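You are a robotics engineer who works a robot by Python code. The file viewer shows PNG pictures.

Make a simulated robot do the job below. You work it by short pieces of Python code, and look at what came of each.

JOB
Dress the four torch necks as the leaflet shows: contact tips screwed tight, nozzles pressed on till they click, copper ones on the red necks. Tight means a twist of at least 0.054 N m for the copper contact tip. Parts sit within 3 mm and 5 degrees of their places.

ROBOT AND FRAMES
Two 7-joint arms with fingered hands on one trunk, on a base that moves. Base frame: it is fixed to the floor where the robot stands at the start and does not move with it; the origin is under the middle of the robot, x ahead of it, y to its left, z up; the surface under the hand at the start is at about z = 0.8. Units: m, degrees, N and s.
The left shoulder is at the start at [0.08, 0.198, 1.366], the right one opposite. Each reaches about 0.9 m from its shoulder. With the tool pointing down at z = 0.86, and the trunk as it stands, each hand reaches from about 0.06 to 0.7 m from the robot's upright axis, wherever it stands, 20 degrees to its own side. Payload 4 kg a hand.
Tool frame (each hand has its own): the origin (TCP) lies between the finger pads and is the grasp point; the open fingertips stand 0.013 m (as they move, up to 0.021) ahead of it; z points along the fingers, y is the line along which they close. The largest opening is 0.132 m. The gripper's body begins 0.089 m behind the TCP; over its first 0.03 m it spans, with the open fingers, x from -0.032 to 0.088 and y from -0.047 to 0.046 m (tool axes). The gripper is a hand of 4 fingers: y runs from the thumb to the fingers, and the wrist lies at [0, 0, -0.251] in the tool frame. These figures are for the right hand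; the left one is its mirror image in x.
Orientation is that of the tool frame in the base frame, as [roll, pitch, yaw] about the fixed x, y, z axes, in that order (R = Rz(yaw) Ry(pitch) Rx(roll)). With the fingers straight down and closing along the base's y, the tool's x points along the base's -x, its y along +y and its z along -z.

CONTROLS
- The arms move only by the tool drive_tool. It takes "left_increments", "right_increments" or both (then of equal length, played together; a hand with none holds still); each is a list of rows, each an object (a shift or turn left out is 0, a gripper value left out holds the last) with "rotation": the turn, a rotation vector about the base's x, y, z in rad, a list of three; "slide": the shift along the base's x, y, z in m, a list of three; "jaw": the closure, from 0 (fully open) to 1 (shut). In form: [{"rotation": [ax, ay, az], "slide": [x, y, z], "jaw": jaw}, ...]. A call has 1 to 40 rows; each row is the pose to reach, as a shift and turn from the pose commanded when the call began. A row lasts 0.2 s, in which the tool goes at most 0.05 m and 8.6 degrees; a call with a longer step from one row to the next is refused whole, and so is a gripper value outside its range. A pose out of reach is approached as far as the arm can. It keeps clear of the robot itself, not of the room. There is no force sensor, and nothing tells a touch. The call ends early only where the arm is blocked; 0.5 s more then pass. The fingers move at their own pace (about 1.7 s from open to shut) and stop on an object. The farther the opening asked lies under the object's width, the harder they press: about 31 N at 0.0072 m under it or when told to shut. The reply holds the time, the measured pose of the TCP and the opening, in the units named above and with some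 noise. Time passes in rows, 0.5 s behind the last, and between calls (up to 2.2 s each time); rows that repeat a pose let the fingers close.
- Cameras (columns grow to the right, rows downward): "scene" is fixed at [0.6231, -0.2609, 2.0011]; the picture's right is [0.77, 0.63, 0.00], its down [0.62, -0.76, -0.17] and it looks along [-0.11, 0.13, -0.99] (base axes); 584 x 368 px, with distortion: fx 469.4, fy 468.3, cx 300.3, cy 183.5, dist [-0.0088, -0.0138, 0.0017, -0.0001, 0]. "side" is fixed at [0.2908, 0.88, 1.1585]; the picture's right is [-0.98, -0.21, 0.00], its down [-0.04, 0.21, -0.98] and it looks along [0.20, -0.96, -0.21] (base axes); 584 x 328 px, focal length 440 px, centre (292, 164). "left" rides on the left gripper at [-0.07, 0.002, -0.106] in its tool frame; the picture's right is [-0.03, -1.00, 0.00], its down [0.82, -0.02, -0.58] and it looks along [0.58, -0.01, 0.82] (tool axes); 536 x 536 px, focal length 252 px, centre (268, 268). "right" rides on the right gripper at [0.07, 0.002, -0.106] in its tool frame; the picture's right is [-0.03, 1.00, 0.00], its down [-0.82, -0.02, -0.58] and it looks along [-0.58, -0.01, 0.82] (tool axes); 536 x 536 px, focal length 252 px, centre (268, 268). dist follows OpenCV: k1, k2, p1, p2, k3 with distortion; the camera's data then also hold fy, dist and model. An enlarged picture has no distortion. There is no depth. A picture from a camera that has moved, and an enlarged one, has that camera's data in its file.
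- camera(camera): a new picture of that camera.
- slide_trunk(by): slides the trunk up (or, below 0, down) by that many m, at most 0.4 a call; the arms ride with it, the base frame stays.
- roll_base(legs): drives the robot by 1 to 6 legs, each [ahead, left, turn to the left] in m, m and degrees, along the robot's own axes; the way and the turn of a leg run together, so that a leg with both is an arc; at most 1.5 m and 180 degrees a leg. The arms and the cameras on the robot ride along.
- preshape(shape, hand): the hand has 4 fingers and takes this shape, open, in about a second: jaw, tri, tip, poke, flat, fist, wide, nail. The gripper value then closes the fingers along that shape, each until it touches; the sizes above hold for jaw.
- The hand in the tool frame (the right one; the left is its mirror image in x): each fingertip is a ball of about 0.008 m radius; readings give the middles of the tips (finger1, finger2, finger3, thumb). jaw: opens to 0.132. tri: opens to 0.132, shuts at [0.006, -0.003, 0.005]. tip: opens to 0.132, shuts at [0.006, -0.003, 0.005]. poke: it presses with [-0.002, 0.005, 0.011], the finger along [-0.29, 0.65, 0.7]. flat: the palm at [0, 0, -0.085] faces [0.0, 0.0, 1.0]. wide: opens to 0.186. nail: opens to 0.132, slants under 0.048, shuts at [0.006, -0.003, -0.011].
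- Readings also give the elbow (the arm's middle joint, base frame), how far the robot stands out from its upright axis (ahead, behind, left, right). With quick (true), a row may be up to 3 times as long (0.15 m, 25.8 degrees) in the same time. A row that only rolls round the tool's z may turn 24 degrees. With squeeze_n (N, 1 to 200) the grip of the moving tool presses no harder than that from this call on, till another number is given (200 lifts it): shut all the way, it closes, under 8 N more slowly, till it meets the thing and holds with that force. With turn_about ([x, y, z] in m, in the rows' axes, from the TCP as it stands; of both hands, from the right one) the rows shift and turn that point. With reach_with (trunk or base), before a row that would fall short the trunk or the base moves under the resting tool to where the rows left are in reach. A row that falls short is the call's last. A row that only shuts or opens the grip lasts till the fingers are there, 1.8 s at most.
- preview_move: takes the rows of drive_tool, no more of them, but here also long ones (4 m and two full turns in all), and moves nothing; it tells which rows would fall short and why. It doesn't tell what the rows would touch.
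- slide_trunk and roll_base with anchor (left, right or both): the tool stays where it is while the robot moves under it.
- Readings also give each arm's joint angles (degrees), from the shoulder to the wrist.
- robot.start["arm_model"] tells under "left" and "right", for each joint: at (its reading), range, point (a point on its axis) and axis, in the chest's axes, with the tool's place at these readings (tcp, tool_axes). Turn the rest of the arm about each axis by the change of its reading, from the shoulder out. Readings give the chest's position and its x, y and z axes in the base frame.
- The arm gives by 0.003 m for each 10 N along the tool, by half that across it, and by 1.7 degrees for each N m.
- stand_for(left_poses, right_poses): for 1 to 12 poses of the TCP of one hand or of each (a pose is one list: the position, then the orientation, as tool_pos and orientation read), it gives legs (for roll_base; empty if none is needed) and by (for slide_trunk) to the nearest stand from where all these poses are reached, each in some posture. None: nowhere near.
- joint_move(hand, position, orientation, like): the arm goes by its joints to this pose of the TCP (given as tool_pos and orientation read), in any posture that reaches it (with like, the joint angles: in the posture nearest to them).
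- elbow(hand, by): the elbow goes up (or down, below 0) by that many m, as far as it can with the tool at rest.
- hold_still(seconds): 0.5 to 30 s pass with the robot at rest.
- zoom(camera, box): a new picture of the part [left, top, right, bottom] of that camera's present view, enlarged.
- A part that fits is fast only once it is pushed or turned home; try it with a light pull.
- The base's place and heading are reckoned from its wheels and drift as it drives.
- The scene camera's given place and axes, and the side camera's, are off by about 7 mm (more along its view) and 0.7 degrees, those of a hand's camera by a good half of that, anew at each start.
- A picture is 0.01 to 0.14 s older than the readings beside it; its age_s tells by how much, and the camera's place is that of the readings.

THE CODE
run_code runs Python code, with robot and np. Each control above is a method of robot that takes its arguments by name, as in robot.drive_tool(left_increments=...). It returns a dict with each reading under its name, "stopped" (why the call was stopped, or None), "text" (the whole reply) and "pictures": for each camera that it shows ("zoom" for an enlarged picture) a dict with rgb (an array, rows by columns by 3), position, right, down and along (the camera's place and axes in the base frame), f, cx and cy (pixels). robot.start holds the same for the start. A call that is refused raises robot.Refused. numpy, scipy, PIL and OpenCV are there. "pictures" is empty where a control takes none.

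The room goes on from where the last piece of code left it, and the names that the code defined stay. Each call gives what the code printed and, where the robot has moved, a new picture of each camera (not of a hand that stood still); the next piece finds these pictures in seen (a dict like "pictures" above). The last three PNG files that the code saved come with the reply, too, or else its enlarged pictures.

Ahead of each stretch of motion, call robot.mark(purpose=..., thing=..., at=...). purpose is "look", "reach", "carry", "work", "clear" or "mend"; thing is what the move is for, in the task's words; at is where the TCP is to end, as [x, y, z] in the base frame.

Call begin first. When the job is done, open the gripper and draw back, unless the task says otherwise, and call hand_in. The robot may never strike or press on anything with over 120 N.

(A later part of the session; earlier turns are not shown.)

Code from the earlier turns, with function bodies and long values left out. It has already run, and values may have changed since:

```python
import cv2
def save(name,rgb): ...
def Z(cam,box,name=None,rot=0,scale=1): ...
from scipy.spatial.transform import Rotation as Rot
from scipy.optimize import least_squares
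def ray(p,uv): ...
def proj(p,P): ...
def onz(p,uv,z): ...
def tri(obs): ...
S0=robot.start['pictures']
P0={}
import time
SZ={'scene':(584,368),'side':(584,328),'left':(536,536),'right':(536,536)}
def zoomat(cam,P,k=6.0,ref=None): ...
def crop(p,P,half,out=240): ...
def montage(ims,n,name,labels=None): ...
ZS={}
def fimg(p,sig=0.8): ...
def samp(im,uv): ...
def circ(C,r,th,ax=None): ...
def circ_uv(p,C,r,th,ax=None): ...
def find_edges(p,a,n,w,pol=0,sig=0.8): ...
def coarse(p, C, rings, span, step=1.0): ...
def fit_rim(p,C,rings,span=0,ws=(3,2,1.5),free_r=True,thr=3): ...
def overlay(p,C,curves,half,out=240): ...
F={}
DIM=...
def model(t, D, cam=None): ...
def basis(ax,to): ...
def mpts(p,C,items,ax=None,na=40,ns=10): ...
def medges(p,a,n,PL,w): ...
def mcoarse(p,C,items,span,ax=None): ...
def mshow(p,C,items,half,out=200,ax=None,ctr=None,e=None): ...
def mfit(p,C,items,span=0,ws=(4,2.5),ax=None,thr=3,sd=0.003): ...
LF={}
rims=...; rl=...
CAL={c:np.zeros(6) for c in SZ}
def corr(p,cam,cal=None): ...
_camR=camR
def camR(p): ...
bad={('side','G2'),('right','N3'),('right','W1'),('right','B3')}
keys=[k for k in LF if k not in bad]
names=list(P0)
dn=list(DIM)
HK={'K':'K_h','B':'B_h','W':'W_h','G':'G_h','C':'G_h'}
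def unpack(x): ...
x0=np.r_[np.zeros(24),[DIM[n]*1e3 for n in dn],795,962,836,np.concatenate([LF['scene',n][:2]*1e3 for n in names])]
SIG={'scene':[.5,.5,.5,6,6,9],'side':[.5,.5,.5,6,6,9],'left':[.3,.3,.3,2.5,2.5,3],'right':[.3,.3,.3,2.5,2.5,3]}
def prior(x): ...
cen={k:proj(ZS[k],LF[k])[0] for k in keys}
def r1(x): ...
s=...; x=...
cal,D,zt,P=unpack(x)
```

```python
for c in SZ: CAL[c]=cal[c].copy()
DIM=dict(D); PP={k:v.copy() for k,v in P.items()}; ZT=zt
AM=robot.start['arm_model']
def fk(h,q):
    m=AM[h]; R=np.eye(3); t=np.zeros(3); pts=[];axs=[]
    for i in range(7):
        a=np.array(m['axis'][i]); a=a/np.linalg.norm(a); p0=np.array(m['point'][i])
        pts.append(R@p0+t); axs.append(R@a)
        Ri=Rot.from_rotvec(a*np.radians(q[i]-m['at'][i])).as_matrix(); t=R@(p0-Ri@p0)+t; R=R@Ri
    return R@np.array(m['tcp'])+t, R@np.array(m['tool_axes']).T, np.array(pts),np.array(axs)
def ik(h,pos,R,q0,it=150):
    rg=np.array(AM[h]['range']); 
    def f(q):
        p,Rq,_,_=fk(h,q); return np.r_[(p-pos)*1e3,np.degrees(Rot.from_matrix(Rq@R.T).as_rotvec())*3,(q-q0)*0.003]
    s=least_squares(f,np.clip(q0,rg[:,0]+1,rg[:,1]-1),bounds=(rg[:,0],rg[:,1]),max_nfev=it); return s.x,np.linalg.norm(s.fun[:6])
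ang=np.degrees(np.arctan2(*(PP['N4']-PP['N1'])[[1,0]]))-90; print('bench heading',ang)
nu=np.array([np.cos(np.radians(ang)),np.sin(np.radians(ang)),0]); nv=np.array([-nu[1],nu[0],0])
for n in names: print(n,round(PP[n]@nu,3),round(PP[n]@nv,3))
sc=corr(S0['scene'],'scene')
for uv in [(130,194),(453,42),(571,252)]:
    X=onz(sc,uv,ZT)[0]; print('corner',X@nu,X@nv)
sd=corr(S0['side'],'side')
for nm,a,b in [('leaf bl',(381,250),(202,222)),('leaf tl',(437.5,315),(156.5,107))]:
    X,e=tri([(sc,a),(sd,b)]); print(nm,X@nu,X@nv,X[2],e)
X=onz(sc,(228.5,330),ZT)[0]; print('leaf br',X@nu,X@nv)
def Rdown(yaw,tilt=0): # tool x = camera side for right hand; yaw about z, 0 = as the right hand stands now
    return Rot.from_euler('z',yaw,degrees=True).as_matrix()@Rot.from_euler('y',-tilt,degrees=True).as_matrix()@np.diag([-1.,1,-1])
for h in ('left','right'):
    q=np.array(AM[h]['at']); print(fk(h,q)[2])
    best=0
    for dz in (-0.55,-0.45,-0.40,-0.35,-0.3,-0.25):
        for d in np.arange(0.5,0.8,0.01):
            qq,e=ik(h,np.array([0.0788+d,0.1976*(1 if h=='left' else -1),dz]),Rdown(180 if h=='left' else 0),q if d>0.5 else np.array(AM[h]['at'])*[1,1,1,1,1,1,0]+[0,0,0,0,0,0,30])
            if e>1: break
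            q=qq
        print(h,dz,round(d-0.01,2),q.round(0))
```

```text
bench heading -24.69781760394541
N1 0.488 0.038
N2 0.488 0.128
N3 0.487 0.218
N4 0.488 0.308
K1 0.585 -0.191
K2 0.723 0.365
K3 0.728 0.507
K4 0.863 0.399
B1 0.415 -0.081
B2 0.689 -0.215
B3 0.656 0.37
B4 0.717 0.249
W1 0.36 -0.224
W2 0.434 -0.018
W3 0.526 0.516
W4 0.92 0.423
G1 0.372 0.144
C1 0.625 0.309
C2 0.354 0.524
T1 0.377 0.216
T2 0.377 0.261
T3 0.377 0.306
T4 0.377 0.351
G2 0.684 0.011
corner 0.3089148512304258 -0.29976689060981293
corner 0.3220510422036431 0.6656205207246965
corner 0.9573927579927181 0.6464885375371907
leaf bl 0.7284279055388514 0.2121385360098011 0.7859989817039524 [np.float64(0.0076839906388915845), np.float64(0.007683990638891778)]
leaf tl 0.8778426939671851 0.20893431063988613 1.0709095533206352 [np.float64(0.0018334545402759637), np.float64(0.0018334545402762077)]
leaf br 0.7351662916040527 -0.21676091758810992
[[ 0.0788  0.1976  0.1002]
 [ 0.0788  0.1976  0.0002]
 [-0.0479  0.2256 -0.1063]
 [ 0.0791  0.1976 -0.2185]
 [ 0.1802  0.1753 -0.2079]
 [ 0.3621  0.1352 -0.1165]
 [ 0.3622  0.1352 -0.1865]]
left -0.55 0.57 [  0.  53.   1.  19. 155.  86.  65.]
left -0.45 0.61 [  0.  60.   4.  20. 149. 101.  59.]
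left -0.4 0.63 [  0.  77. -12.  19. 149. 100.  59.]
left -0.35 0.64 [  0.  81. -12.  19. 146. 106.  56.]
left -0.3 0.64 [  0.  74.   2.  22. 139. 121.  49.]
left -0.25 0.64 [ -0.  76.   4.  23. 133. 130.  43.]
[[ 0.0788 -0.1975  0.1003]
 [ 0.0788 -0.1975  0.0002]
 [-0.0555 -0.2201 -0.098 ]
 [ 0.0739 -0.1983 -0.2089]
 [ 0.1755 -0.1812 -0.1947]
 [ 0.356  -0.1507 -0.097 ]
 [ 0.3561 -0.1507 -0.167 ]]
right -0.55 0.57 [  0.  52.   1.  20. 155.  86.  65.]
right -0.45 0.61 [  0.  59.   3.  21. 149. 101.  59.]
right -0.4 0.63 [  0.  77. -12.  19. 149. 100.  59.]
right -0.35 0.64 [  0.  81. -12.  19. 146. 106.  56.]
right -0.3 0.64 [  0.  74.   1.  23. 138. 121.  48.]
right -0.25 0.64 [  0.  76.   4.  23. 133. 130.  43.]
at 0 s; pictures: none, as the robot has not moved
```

```python
robot.mark(purpose='reach',thing='black ring',at=[0.3635,0.135,0.997])
r=robot.preshape(shape='tri',hand='left'); print(r['text'])
p=robot.camera(camera='left')['pictures']['left']; print(p['position'],p['right'],p['along'])
Z('side',[280,90,400,200],'a.png',scale=2)
Z('scene',[270,0,380,100],'b.png',scale=2)
```

```text
t: 0.9
left_tool_pos: [0.364, 0.135, 0.9974]
left_orientation: [-180.0, -0.1, 179.9]
left_grip_width: 0.1319
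left_shape: tri
left_fingertips: [[-0.0178, 0.0742, 0.0056], [0.0181, 0.0741, 0.0053], [0.0183, -0.074, 0.0054], [-0.0184, -0.0742, 0.0046]]
left_joint angles: [-12.4, -50.6, 87.9, 78.8, 112.2, 156.9, -145.4]
left_elbow: [0.0792, 0.1986, 1.1461]
right_tool_pos: [0.3583, -0.151, 1.0156]
right_orientation: [-179.9, -0.1, -180.0]
right_grip_width: 0.1319
right_shape: jaw
right_fingertips: [[0.0176, 0.0739, 0.0046], [-0.0178, 0.0739, 0.0047], [-0.0181, -0.0739, 0.0049], [0.0184, -0.0738, 0.0048]]
right_joint angles: [-9.6, -54.2, 92.0, 80.1, 105.8, 163.9, 25.3]
right_elbow: [0.0762, -0.1972, 1.1594]
trunk travel left (down, up): [-0.775, 0.065]
robot x, y, heading: [-0.001, 0.004, 0.3]
stands out: [0.459, 0.275, 0.289, 0.281]
chest position: [0.0017, -0.0001, 1.3645]
chest axes: [[1.0, 0.0, -0.0009], [0.0, 1.0, 0.0], [0.0009, 0.0, 1.0]]
[0.4348 0.1366 1.1036] [ 0.0248 -0.9997  0.0007] [-0.5781 -0.0149 -0.8159]
at 1 s; pictures: scene, side, a.png, b.png
```

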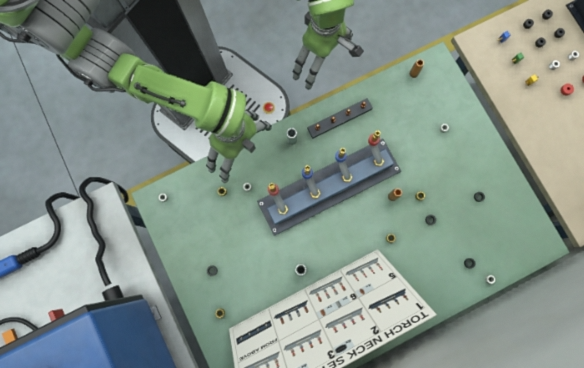

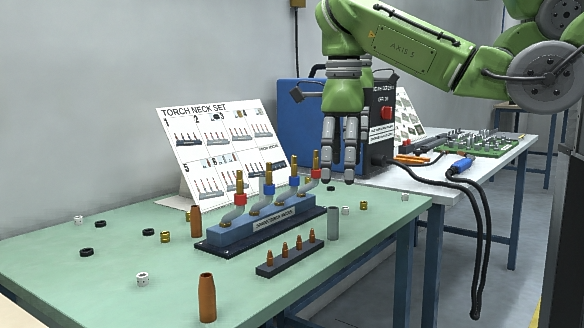

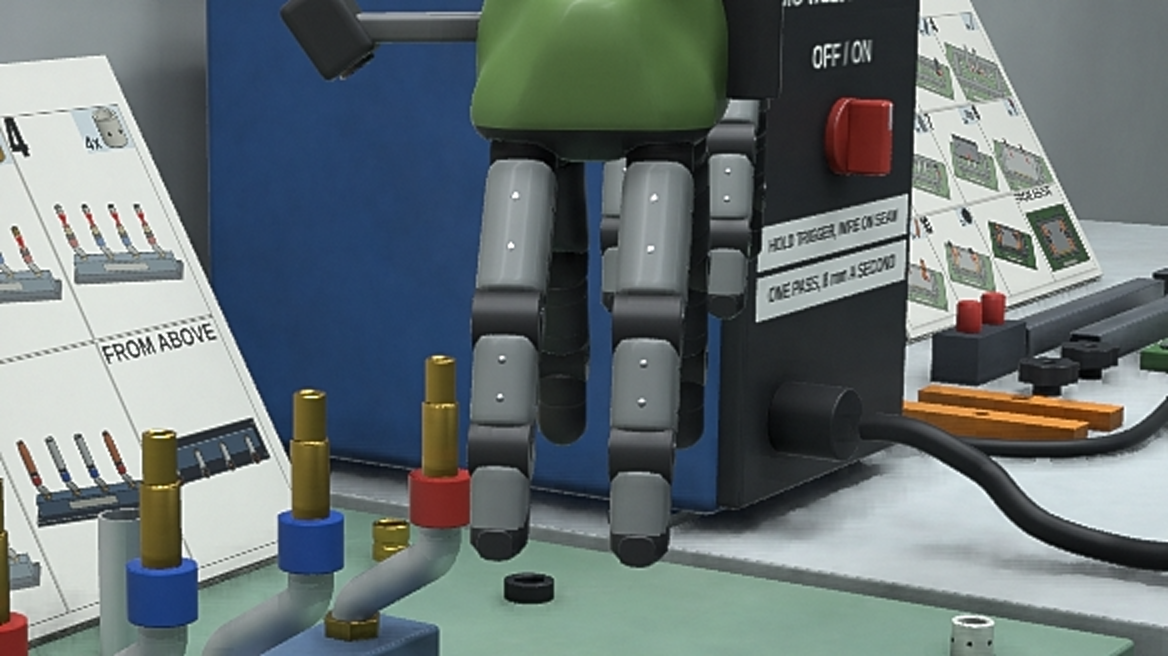

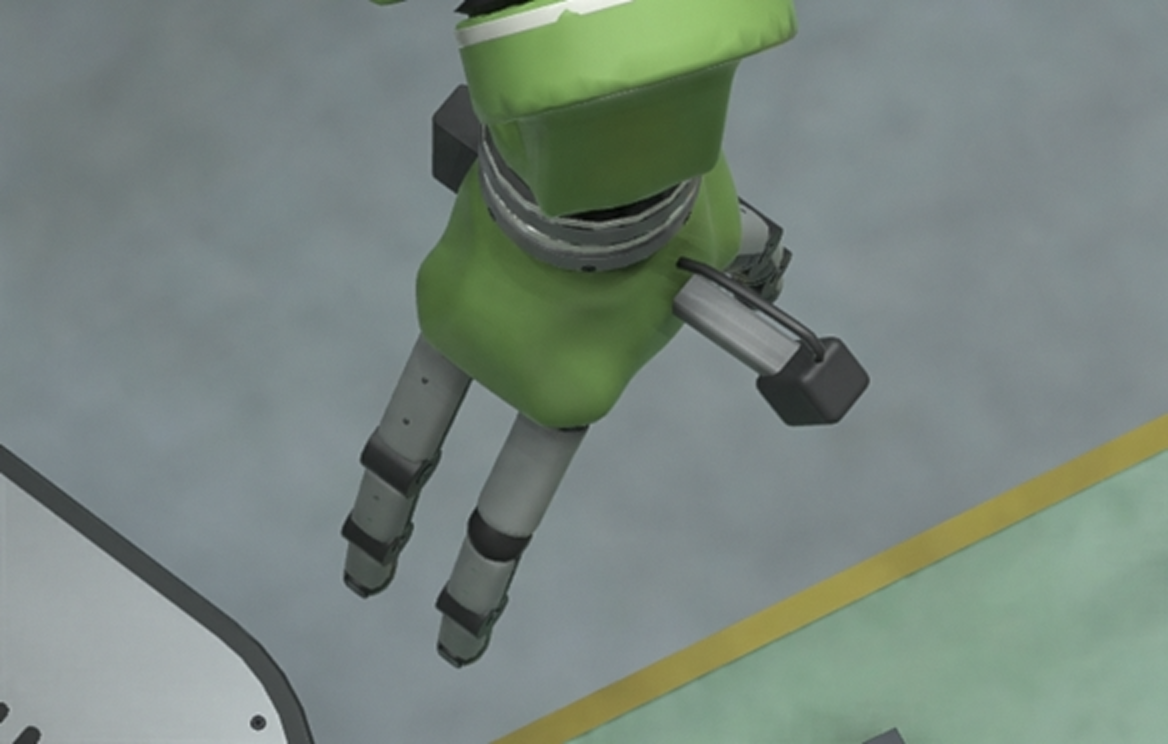

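```python
for k in ['T1','T3','G1']:
    pn=zoomat('left',P0[k],k=4 if k[0] in 'NGC' else 6); po=ZS['left',k]
    a=cv2.cvtColor(np.asarray(po['rgb']),cv2.COLOR_RGB2GRAY).astype(np.float32); b=cv2.cvtColor(np.asarray(pn['rgb']),cv2.COLOR_RGB2GRAY).astype(np.float32)
    print(k,cv2.phaseCorrelate(a,b,cv2.createHanningWindow((536,536),cv2.CV_32F)),pn['f'],pn['cx']-po['cx'],pn['cy']-po['cy'],proj(pn,PP[k])-proj(po,PP[k]))
pz=Z('side',[260,170,584,328],'a.png',scale=2); q=corr(pz,'side')
for uv in [(160,622),(490,385),(200,590)]:
    X=onz(q,np.array(uv)/2,0.0)[0]; print('wall foot',X@nu,X@nv)
Z('scene',[420,230,584,368],'b.png',scale=2)
Z('right',[240,370,380,470],'c.png',scale=1.5)
```

```text
T1 ((0.14045290909206187, 2.812540521496942), 0.9500395831616981) 1508.0 0.0 0.0 [[-5.0424  4.1472]]
T3 ((0.9179317826806823, 3.534239019430288), 0.9779305771250784) 1509.7 0.0 0.0 [[-6.6574  3.7114]]
G1 ((-0.35490662555355357, 1.8715217091950649), 0.9295864564139493) 1006.1 0.0 0.0 [[-3.0098  3.1667]]
wall foot 0.9982586181008406 -0.6326782889521362
wall foot 0.9655406719277506 -1.6132219847989115
wall foot 0.9999360132903456 -0.7302661411153724
at 1 s; pictures: a.png, b.png, c.png
```

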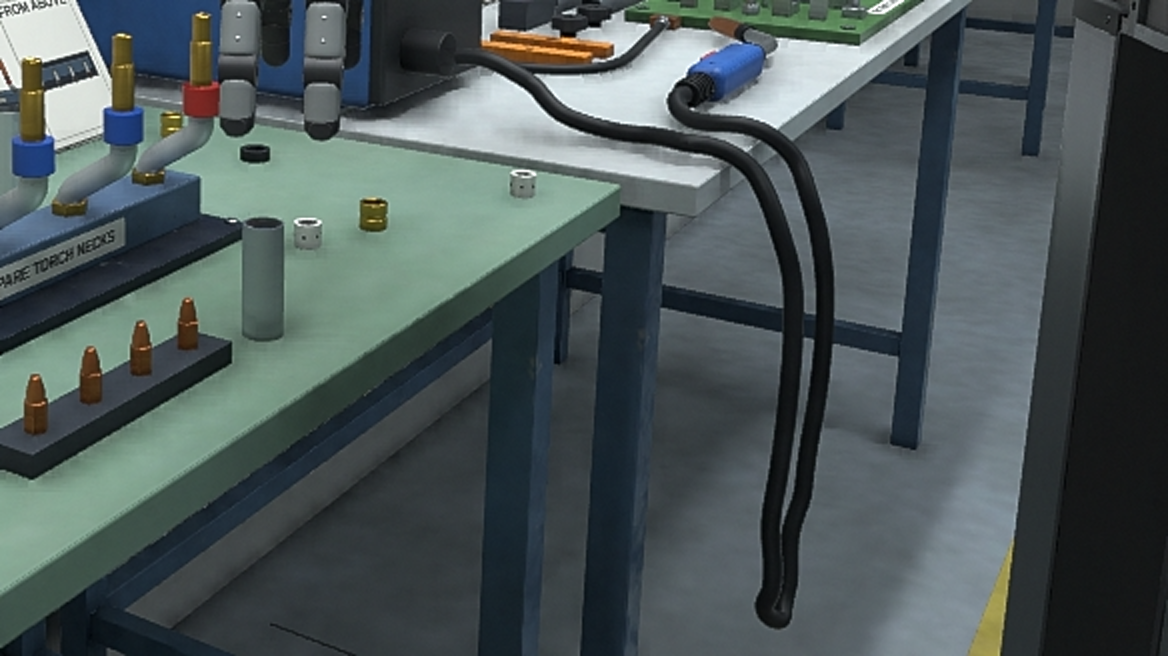

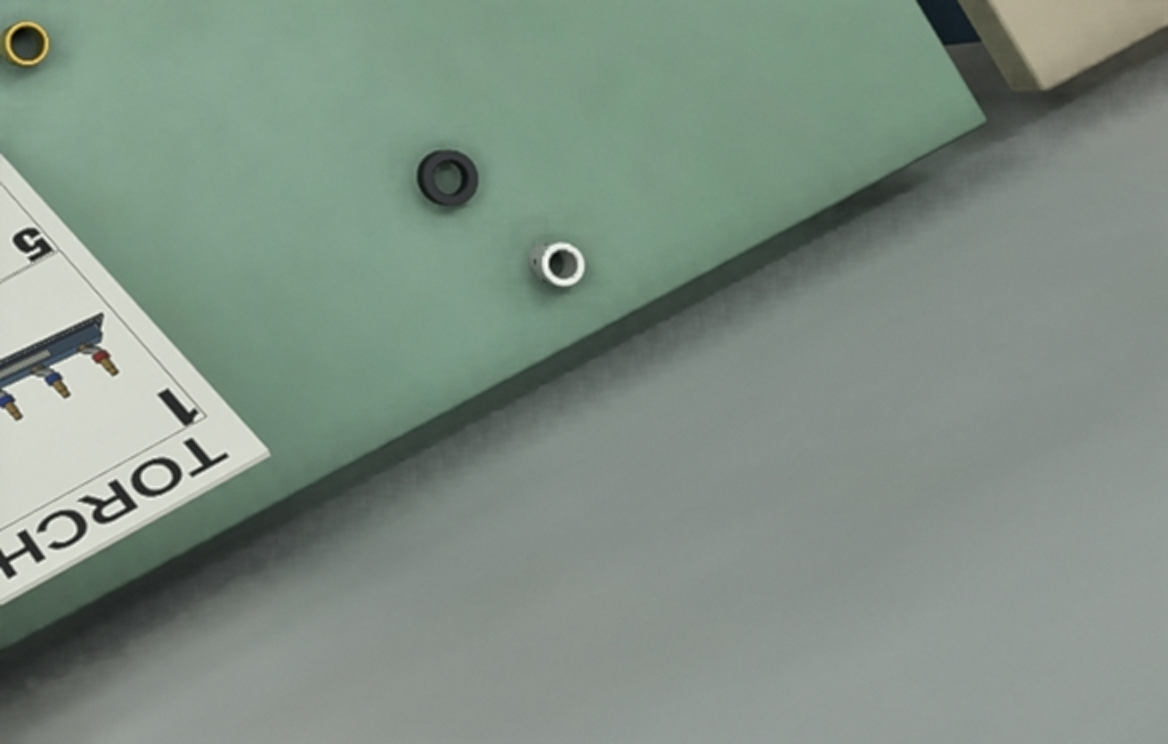

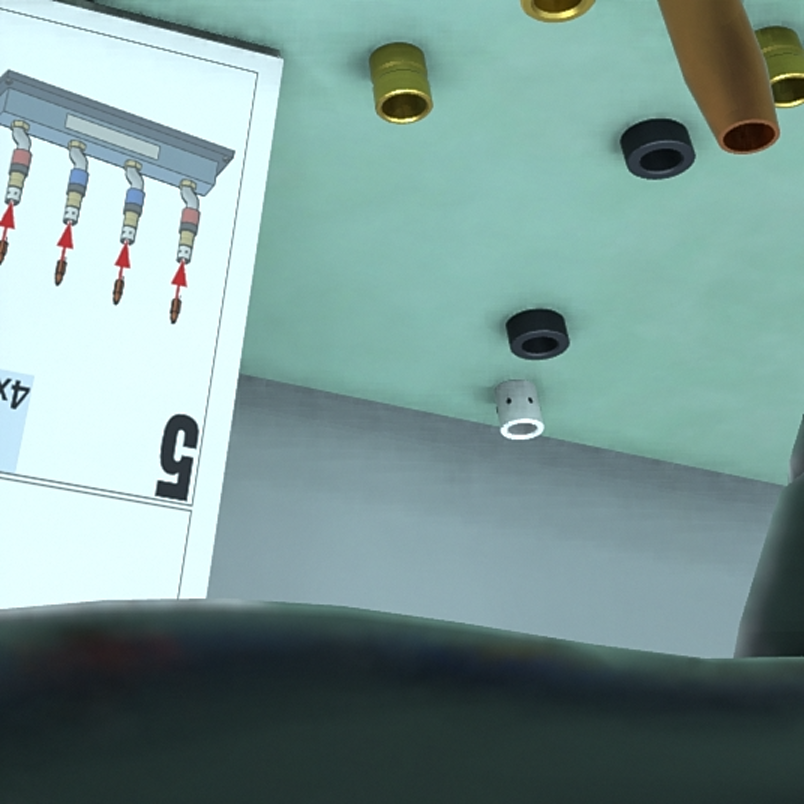

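```python
def feas(h,u0,v0,hd,dzt,Pw,yaw,tilt=0):
    # hd: heading relative to the bench, yaw/tilt relative to the bench
    Rb=Rot.from_euler('z',hd,degrees=True).as_matrix()
    pos=Rb.T@np.array([Pw@nu-u0,Pw@nv-v0,Pw[2]-1.3645-dzt])
    R=Rb.T@Rdown(yaw,tilt)@(np.diag([-1.,-1,1]) if h=='left' else np.eye(3))
    best=(1e9,None)
    for q0 in ([-10,-50,88,80,108,155,25],[0,30,30,40,140,110,55]):
        q,e=ik(h,pos,R,np.array(q0,float),40)
        if e<best[0]: best=(e,q)
        if e<1: break
    return best
def at(n,z): return np.r_[PP[n][:2],z]
t=time.time()
tests=[('left','K4',.815),('left','W4',.82),('left','N4',.93),('left','N4',1.06),('left','N2',1.0),('left','N1',1.06),('left','T4',.83),('left','C2',.86),('right','N1',1.06),('right','N3',1.06),('right','B2',.82),('right','W2',.82),('right','T1',.83)]
for u0 in (0.14,0.20,0.24):
  for dzt in (0.03,-0.05,-0.13):
    print(u0,dzt,[(n,z,int(feas(h,u0,0.17,0,dzt,at(n,z),0)[0])) for h,n,z in tests])
print(time.time()-t)
lf=corr(S0['left'],'left')
for nm,a,b in [('button',(269.5,107),(268,195)),('col flange L',(231,68),(261,246))]:
    X,e=tri([(sc,a),(lf,b)]); print(nm,X,e)
```

```text
0.14 0.03 [('K4', 0.815, 49), ('W4', 0.82, 82), ('N4', 0.93, 0), ('N4', 1.06, 3), ('N2', 1.0, 0), ('N1', 1.06, 0), ('T4', 0.83, 0), ('C2', 0.86, 0), ('N1', 1.06, 3), ('N3', 1.06, 0), ('B2', 0.82, 0), ('W2', 0.82, 0), ('T1', 0.83, 0)]
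0.14 -0.05 [('K4', 0.815, 26), ('W4', 0.82, 59), ('N4', 0.93, 0), ('N4', 1.06, 41), ('N2', 1.0, 7), ('N1', 1.06, 18), ('T4', 0.83, 0), ('C2', 0.86, 0), ('N1', 1.06, 41), ('N3', 1.06, 38), ('B2', 0.82, 0), ('W2', 0.82, 0), ('T1', 0.83, 0)]
0.14 -0.13 [('K4', 0.815, 11), ('W4', 0.82, 44), ('N4', 0.93, 17), ('N4', 1.06, 79), ('N2', 1.0, 49), ('N1', 1.06, 61), ('T4', 0.83, 0), ('C2', 0.86, 0), ('N1', 1.06, 79), ('N3', 1.06, 78), ('B2', 0.82, 0), ('W2', 0.82, 0), ('T1', 0.83, 0)]
0.2 0.03 [('K4', 0.815, 15), ('W4', 0.82, 46), ('N4', 0.93, 0), ('N4', 1.06, 13), ('N2', 1.0, 0), ('N1', 1.06, 0), ('T4', 0.83, 0), ('C2', 0.86, 0), ('N1', 1.06, 12), ('N3', 1.06, 1), ('B2', 0.82, 0), ('W2', 0.82, 0), ('T1', 0.83, 0)]
0.2 -0.05 [('K4', 0.815, 0), ('W4', 0.82, 24), ('N4', 0.93, 0), ('N4', 1.06, 56), ('N2', 1.0, 12), ('N1', 1.06, 32), ('T4', 0.83, 0), ('C2', 0.86, 0), ('N1', 1.06, 55), ('N3', 1.06, 42), ('B2', 0.82, 0), ('W2', 0.82, 0), ('T1', 0.83, 0)]
0.2 -0.13 [('K4', 0.815, 0), ('W4', 0.82, 9), ('N4', 0.93, 30), ('N4', 1.06, 94), ('N2', 1.0, 52), ('N1', 1.06, 73), ('T4', 0.83, 0), ('C2', 0.86, 0), ('N1', 1.06, 93), ('N3', 1.06, 81), ('B2', 0.82, 0), ('W2', 0.82, 0), ('T1', 0.83, 0)]
0.24 0.03 [('K4', 0.815, 0), ('W4', 0.82, 23), ('N4', 0.93, 0), ('N4', 1.06, 21), ('N2', 1.0, 0), ('N1', 1.06, 0), ('T4', 0.83, 0), ('C2', 0.86, 0), ('N1', 1.06, 20), ('N3', 1.06, 3), ('B2', 0.82, 0), ('W2', 0.82, 0), ('T1', 0.83, 0)]
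0.24 -0.05 [('K4', 0.815, 0), ('W4', 0.82, 2), ('N4', 0.93, 0), ('N4', 1.06, 61), ('N2', 1.0, 13), ('N1', 1.06, 37), ('T4', 0.83, 0), ('C2', 0.86, 0), ('N1', 1.06, 61), ('N3', 1.06, 42), ('B2', 0.82, 0), ('W2', 0.82, 0), ('T1', 0.83, 0)]
0.24 -0.13 [('K4', 0.815, 0), ('W4', 0.82, 0), ('N4', 0.93, 36), ('N4', 1.06, 100), ('N2', 1.0, 52), ('N1', 1.06, 77), ('T4', 0.83, 7), ('C2', 0.86, 1), ('N1', 1.06, 99), ('N3', 1.06, 80), ('B2', 0.82, 0), ('W2', 0.82, 0), ('T1', 0.83, 0)]
24.570314168930054
button [0.147  0.1281 0.2694] [np.float64(0.0006557435147791446), np.float64(0.0006557435147790442)]
col flange L [-0.0699  0.1555  0.2555] [np.float64(0.00988876337870933), np.float64(0.0098887633787093)]
at 1 s; pictures: none, as the robot has not moved
```

```python
d=(0.17*nu+0.19*nv)[:2]; th=np.radians(ang)
V=np.array([[np.sin(th),-(1-np.cos(th))],[1-np.cos(th),np.sin(th)]])/th
al=np.linalg.solve(V,d); print(d,al)
robot.mark(purpose='reach',thing='black ring',at=[0.62,0.07,1.055])
r=robot.slide_trunk(by=0.055); print(r['stopped'],r['left_tool_pos'],r['right_tool_pos'])
r=robot.roll_base(legs=[[float(al[0]),float(al[1]),float(ang)]]); print(r['text']); LAST=r
```

```text
[0.2338 0.1016] [0.2083 0.1504]
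None [0.3641, 0.1348, 1.0522] [0.3583, -0.1498, 1.0707]
t: 4.5
left_tool_pos: [0.6261, 0.0764, 1.0512]
left_orientation: [180.0, -0.2, 155.4]
left_grip_width: 0.1319
left_shape: tri
left_fingertips: [[-0.0178, 0.0742, 0.0056], [0.0181, 0.0741, 0.0053], [0.0183, -0.074, 0.0054], [-0.0184, -0.0742, 0.0046]]
left_joint angles: [-12.4, -51.7, 89.7, 77.8, 112.8, 156.2, -144.7]
left_elbow: [0.3898, 0.2517, 1.2035]
right_tool_pos: [0.5006, -0.181, 1.0711]
right_orientation: [180.0, -0.2, 155.3]
right_grip_width: 0.1319
right_shape: jaw
right_fingertips: [[0.0176, 0.0739, 0.0046], [-0.0178, 0.0739, 0.0047], [-0.0181, -0.0739, 0.0049], [0.0184, -0.0738, 0.0048]]
right_joint angles: [-9.6, -55.1, 93.5, 79.5, 106.1, 163.6, 25.7]
right_elbow: [0.2223, -0.1073, 1.2133]
trunk travel left (down, up): [-0.827, 0.013]
robot x, y, heading: [0.2358, 0.107, -24.6]
stands out: [0.461, 0.275, 0.291, 0.281]
chest position: [0.2405, 0.1052, 1.4176]
chest axes: [[0.9092, -0.4163, -0.0025], [0.4163, 0.9092, -0.0009], [0.0026, -0.0002, 1.0]]
at 5 s; pictures: scene, right, left, side
```

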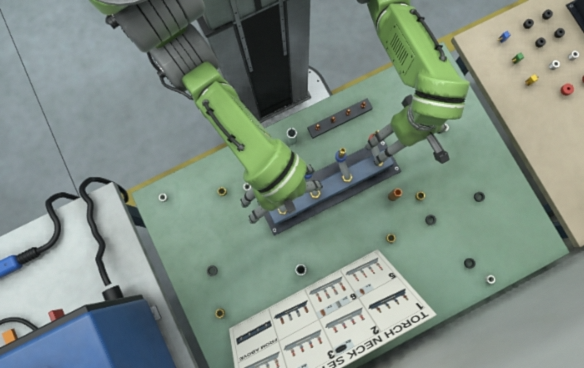

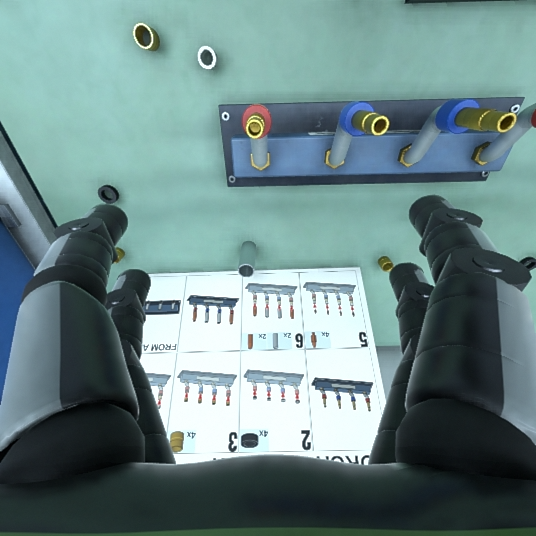

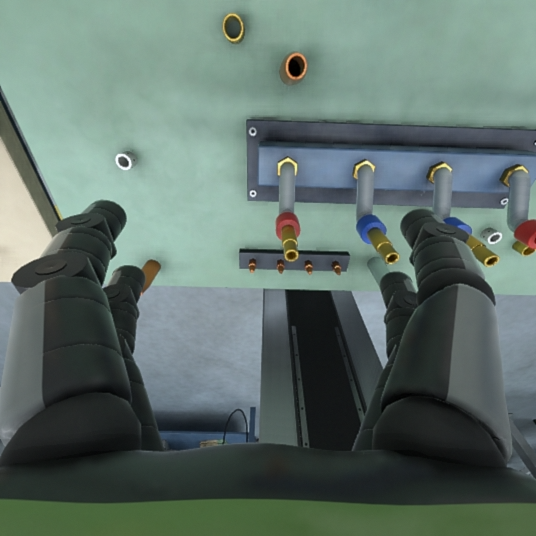

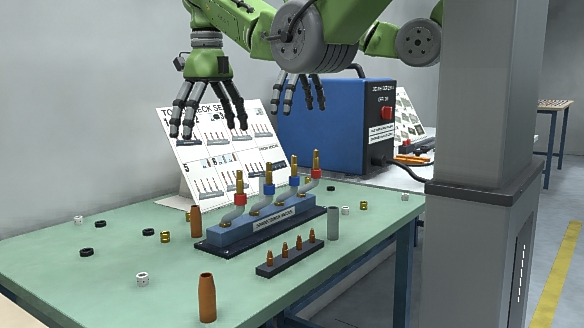

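```python
def Rof(o): return Rot.from_euler('xyz',o,degrees=True).as_matrix()
def pose(r,h): return np.array(r[h+'_tool_pos'],float),Rof(r[h+'_orientation'])
def setpose(p,R,t):
    fimg(p); fimg(p,1.2)
    q=dict(p); q['position']=np.array(t,float); q['_R']=R; q['right'],q['down'],q['along']=R.T; return q
def grab(cam,R,t,C,size,kmax=6.0):
    # zoom round point C, camera taken to be at (R,t); size = extent in m to be shown
    W,H=SZ[cam]; f={'scene':469.4,'side':439.9}.get(cam,251.5)
    ref=setpose(S0[cam],R,t); q=(np.array(C)-t)@R; sec=np.linalg.norm(q)/q[2]
    k=float(np.clip(min(W,H)/(size*f/q[2]*sec),1.05,kmax))
    return zoomat(cam,C,k,ref)
def LM(n): return PP[n],model(n[0],DIM)
def extent(items):
    zs=[];rs=[]
    for it in items:
        if it[0]=='c': zs+=[it[2]]; rs+=[it[1]]
        else: zs+=[it[2],it[4]]; rs+=[it[1],it[3]]
    return (min(zs)+max(zs))/2, np.hypot(max(zs)-min(zs),2*max(rs))
def locate(cam,R0,t0,lms,span_mm=4,sig=(0.3,3.),name=None,pics=None):
    ps=[]
    for j,(C,it) in enumerate(lms):
        zc,ex=extent(it); ps.append(pics[j] if pics else grab(cam,R0,t0,C+[0,0,zc],ex+0.02))
    def cp(x): return R0@Rot.from_rotvec(np.radians(x[:3])).as_matrix(), t0+x[3:]/1e3
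    pri=lambda x: np.r_[x[:3]/sig[0],x[3:]/sig[1]]
    cen=[]
    for p,(C,it) in zip(ps,lms):
        q=setpose(p,R0,t0); sp=span_mm*1e-3*p['f']/((C-t0)@R0[:,2]); cen.append(proj(q,mcoarse(q,C,it,sp))[0])
    s=least_squares(lambda x:np.r_[np.concatenate([(proj(setpose(p,*cp(x)),C)[0]-c)/2 for p,(C,it),c in zip(ps,lms,cen)]),pri(x)],np.zeros(6),loss='cauchy',f_scale=2); x=s.x
    for w in (5,2.5):
        E=[]
        for p,(C,it) in zip(ps,lms):
            q=setpose(p,*cp(x)); a,n,PL,ID,_=mpts(q,C,it); e,m=medges(q,a,n,PL,w); E.append((e,m>3))
        def rr(x):
            out=[]
            for p,(C,it),(e,ok) in zip(ps,lms,E):
                a,n=mpts(setpose(p,*cp(x)),C,it)[:2]; out.append(((e-a)*n).sum(1)[ok])
            return out
        def r2(x):
            r=np.concatenate(rr(x))/1.0
            return np.r_[0.4*np.sign(r)*np.sqrt(np.log1p(r*r)),pri(x)]
        x=least_squares(r2,x).x
    R,t=cp(x)
    if name:
        ims=[]
        for p,(C,it) in zip(ps,lms):
            q=setpose(p,R,t); zc,ex=extent(it); ims.append(mshow(q,C,it,min(268,(ex/2+.004)*p['f']/((C-t)@R[:,2])),300,ctr=C+[0,0,zc]))
        montage(ims,4,name)
    return R,t,x,[round(float(np.median(np.abs(r))),2) if len(r) else None for r in rr(x)],ps
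def given(cam):
    q=corr(robot.camera(camera=cam)['pictures'][cam],cam); return q['_R'],q['position']
HE=[]  # hand-eye records
for h,l,nm in (('right',['N1','N2','N3','B1','W2','K1','G2','B4'],'a.png'),('left',['N4','N3','B3','C1','W3','W2','T4','T1'],'b.png')):
    R0,t0=given(h); R,t,x,res,_=locate(h,R0,t0,[LM(n) for n in l],span_mm=7,sig=(0.5,5),name=nm); print(h,x,res)
    tp,tR=pose(LAST,h); print(tR.T@(t-tp), Rot.from_matrix(tR.T@R).as_euler('xyz',degrees=True)); HE.append((h,tp,tR,t,R))
for h in ('right','left'):
    q=corr(S0[h],h); tp,tR=pose(robot.start,h); print(h,tR.T@(q['position']-tp), Rot.from_matrix(tR.T@q['_R']).as_euler('xyz',degrees=True))
```

```text
right [0.1349 0.0481 0.0212 2.2327 0.8545 1.8764] [0.78, 0.46, 0.46, 0.78, 0.56, 0.28, 0.27, 0.39]
[ 0.0651  0.0028 -0.105 ] [-35.207    0.1893  91.2575]
left [ 0.2412 -0.0819 -0.2149  0.5449  0.641   1.8495] [0.48, 0.5, 1.21, 0.42, 0.61, 0.53, 0.43, 0.5]
[-0.069   0.0015 -0.1081] [-34.8917  -0.1386 -91.685 ]
right [ 0.0664  0.0015 -0.1062] [-35.1455   0.3311  91.3924]
left [-0.0701  0.0021 -0.1071] [-35.1758   0.0407 -91.6923]
at 5 s; pictures: a.png, b.png
```

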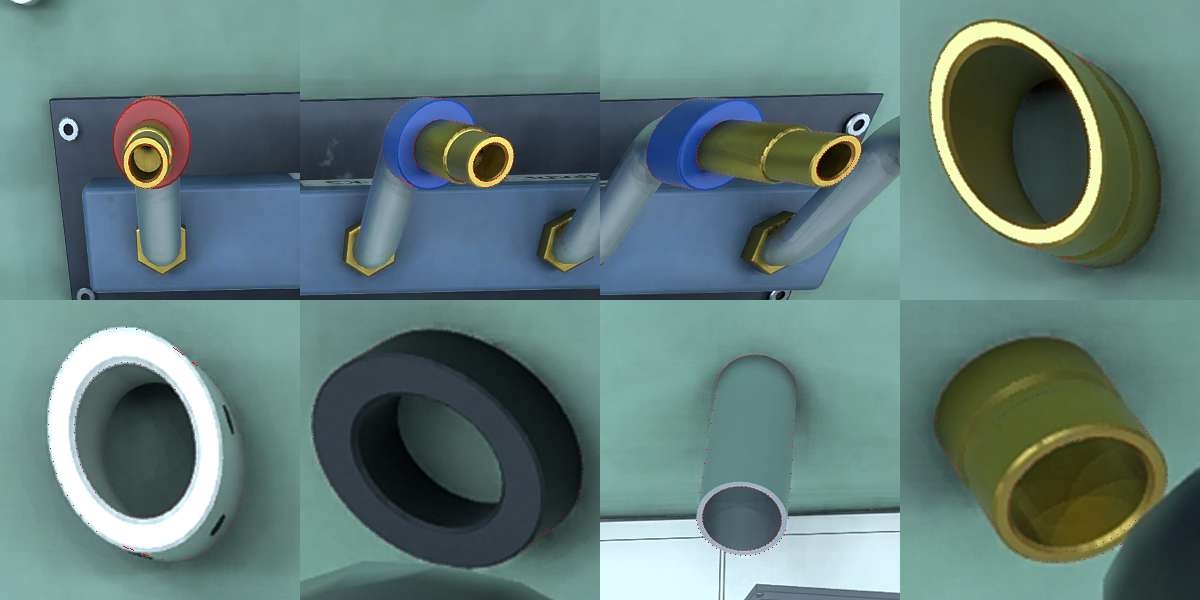

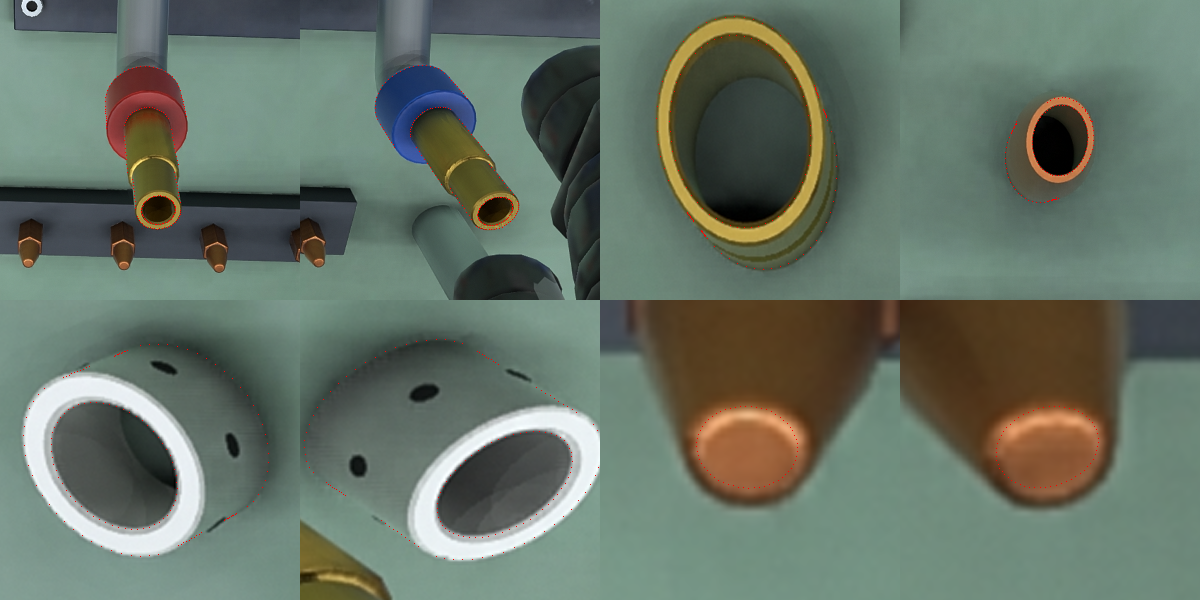

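```python
CMD={h:list(pose(LAST,h)) for h in ('left','right')}; JAW={'left':0.,'right':0.}
def RH(h,psi=0,tilt=0):
    return Rot.from_euler('z',ang,degrees=True).as_matrix()@Rdown(psi,tilt)@(np.diag([-1.,-1,1]) if h=='left' else np.eye(3))
def UV(u,v,z): return u*nu+v*nv+np.array([0,0,z])
def uv(P): return np.array([P@nu,P@nv,P[2]])
def plan(h,pts,R=None,jaw=None,rs=(0,1),js=(0,1),blend=0.05,v=0.04,w=8.0,v0=0.012,v1=0.008,acc=0.012,rv=None):
    p0,R0=CMD[h]; W=[p0]+[np.array(p,float) for p in pts]; D=[W[0]]
    for i in range(1,len(W)-1):
        a,b,c=W[i-1],W[i],W[i+1]; l1,l2=np.linalg.norm(b-a),np.linalg.norm(c-b); bl=blend[i-1] if np.ndim(blend) else blend
        A=b+(a-b)/max(l1,1e-9)*min(bl,l1*(0.5 if i>1 else 1)); B=b+(c-b)/max(l2,1e-9)*min(bl,l2*(0.5 if i<len(W)-2 else 1))
        for t in np.linspace(0,1,20): D.append((1-t)**2*A+2*t*(1-t)*b+t*t*B)
    D.append(W[-1]); D=np.array(D); s=np.r_[0,np.cumsum(np.linalg.norm(np.diff(D,axis=0),axis=1)+1e-12)]; L=s[-1]
    f=np.linspace(0,1,801); Pd=np.c_[[np.interp(f*L,s,D[:,k]) for k in range(3)]].T
    if rv is None: rv=np.zeros(3) if R is None else Rot.from_matrix(R@R0.T).as_rotvec()
    g=np.clip((f-rs[0])/(rs[1]-rs[0]),0,1); g=0.5*g+0.5*g*g*(3-2*g)
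    vv=np.minimum(v,np.minimum(np.sqrt(v0**2+2*acc*f*L),np.sqrt(v1**2+2*acc*(1-f)*L)))
    dt=np.maximum(np.diff(f)*L/vv[1:],np.diff(g)*np.degrees(np.linalg.norm(rv))/w); T=np.r_[0,np.cumsum(dt)]
    n=max(1,int(np.ceil(T[-1]-1e-6))); ff=np.interp(np.arange(1,n+1)/n*T[-1],T,f); rows=[]
    for i,x in enumerate(ff):
        row={'slide':[float(np.interp(x,f,Pd[:,k])-p0[k]) for k in range(3)],'rotation':(np.array(rv)*np.interp(x,f,g)).tolist()}
        if jaw is not None and x>=js[0]: row['jaw']=float(jaw)
        rows.append(row)
    return rows
def show(r,hs=('left','right')):
    print('t',r['t'],'stopped:',r['stopped'])
    for h in hs:
        p,R=pose(r,h); print(h,'uvz',uv(p),'err mm',uv(p-CMD[h][0])*1e3,'rot err',np.degrees(Rot.from_matrix(R@CMD[h][1].T).as_rotvec()).round(2),'w',r[h+'_grip_width'],'\n  q',r[h+'_joint angles'],'\n  tips',r[h+'_fingertips'])
    print('trunk',r['trunk travel left (down, up)'])
LOG=[]
def drive(left=None,right=None,quiet=False,**kw):
    global LAST
    a={}; n=max(len(left or []),len(right or []))
    for h,rows in (('left',left),('right',right)):
        if rows: a[h+'_increments']=rows+[dict(rows[-1])]*(n-len(rows))
    r=robot.drive_tool(**a,**kw); LAST=r; LOG.append(r); hs=[]
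    for h,rows in (('left',left),('right',right)):
        if not rows: continue
        hs.append(h); e=rows[-1]; Rr=Rot.from_rotvec(e.get('rotation',[0,0,0])).as_matrix(); ta=np.array(kw.get('turn_about',[0,0,0]),float)
        CMD[h]=[CMD[h][0]+np.array(e.get('slide',[0,0,0]))+ta-Rr@ta,Rr@CMD[h][1]]
        for x in rows:
            if 'jaw' in x: JAW[h]=x['jaw']
    if r['stopped']: print('!!! STOPPED',r['text'])
    elif not quiet: show(r,hs)
    return r
def pv(left=None,right=None):
    a={}; n=max(len(left or []),len(right or []))
    for h,rows in (('left',left),('right',right)):
        if rows: a[h+'_increments']=rows+[dict(rows[-1])]*(n-len(rows))
    t=robot.preview_move(**a)['text']; print(n,'rows:',t); return t
tgt=at('K2',0.865); Rt=RH('left',-2)
rv=Rot.from_matrix(Rt@CMD['left'][1].T).as_rotvec(); print(np.degrees(rv))
rows=plan('left',[at('K2',1.0),tgt],Rt,jaw=0.62,rs=(0,0.9),blend=0.1,w=8.4); pv(left=rows)
```

```text
[  0.2799  -0.1344 177.9019]
24 rows: every row is in reach
left fingertips at the last pose, as now bent (base frame): [[0.757, -0.028, 0.861], [0.789, -0.044, 0.861], [0.855, 0.088, 0.861], [0.823, 0.104, 0.861]]
at 5 s; pictures: scene, side
```

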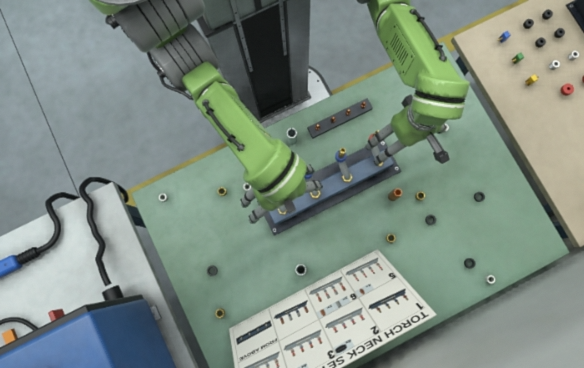

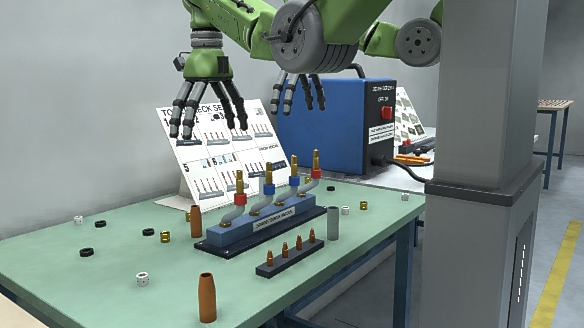

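```python
robot.mark(purpose='reach',thing='black ring',at=at('K2',0.814).tolist())
r=drive(left=rows)
Z('side',[110,150,210,250],'a.png',scale=2)
```

```text
t 10.1 stopped: None
left uvz [0.7222 0.3643 0.8657] err mm [-0.5902 -0.8625  0.7   ] rot err [-0.13  0.18  0.1 ] w 0.0513 
  q [-3.4, 17.4, 12.6, 64.3, 141.6, 115.8, 52.9] 
  tips [[-0.0178, 0.0332, 0.0051], [0.0176, 0.0325, 0.0054], [0.0175, -0.0325, 0.0053], [-0.018, -0.0328, 0.0047]]
trunk [-0.827, 0.013]
at 10 s; pictures: scene, left, side, a.png
```

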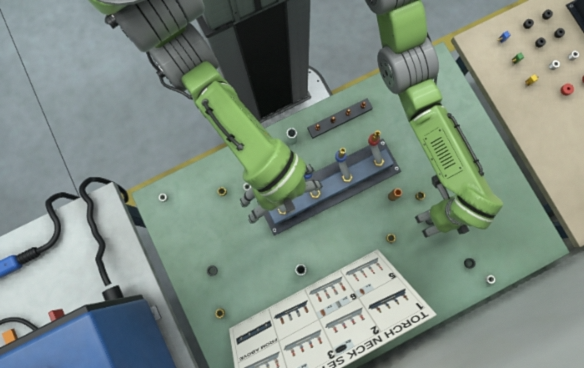

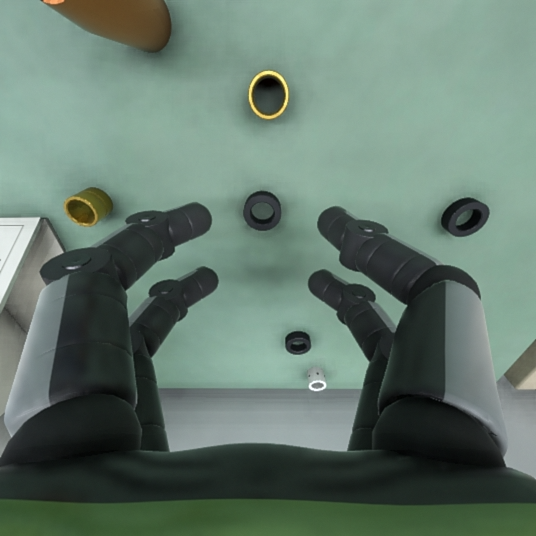

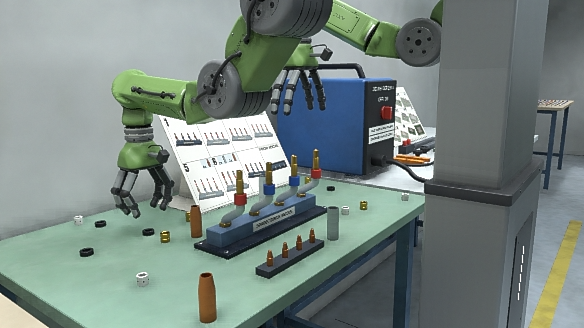

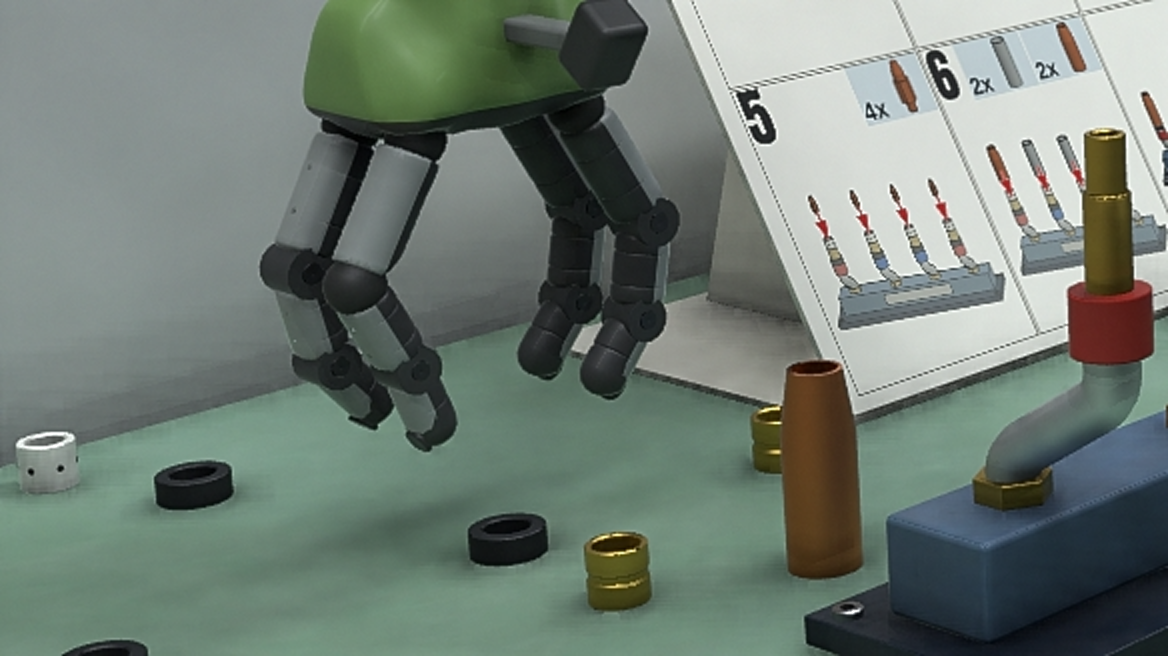

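```python
h='left'
R0,t0=given(h); R,t,x,res,_=locate(h,R0,t0,[LM(n) for n in ['K2','B3','K3','B4','K4','W4']],span_mm=6,sig=(0.5,5),name='a.png'); print(h,x,res)
tp,tR=pose(LAST,h); print(tR.T@(t-tp), Rot.from_matrix(tR.T@R).as_euler('xyz',degrees=True)); HE.append((h,tp,tR,t,R))
r=drive(left=[{'slide':[0,0,-0.005],'jaw':0.77},{'slide':[0,0,-0.012]},{'slide':[0,0,-0.018]},{'slide':[0,0,-0.02]}])
Z('side',[110,150,210,250],'b.png',scale=2)
```

```text
left [ 0.2804 -0.1619 -0.2164  3.1789  3.9202 -0.0351] [0.26, 1.21, 0.51, 0.74, 0.31, 0.77]
[-0.067  -0.0031 -0.1069] [-34.8139  -0.0936 -91.7232]
t 11.4 stopped: None
left uvz [0.7195 0.3635 0.845 ] err mm [-3.2104 -1.6273  0.    ] rot err [-0.04  0.13  0.1 ] w 0.0305 
  q [-3.5, 18.0, 10.4, 62.7, 144.0, 111.2, 55.4] 
  tips [[-0.0185, 0.0227, 0.0046], [0.0182, 0.0219, 0.0051], [0.0181, -0.0222, 0.0047], [-0.0187, -0.0223, 0.0045]]
trunk [-0.827, 0.013]
at 11 s; pictures: scene, left, side, a.png, b.png
```

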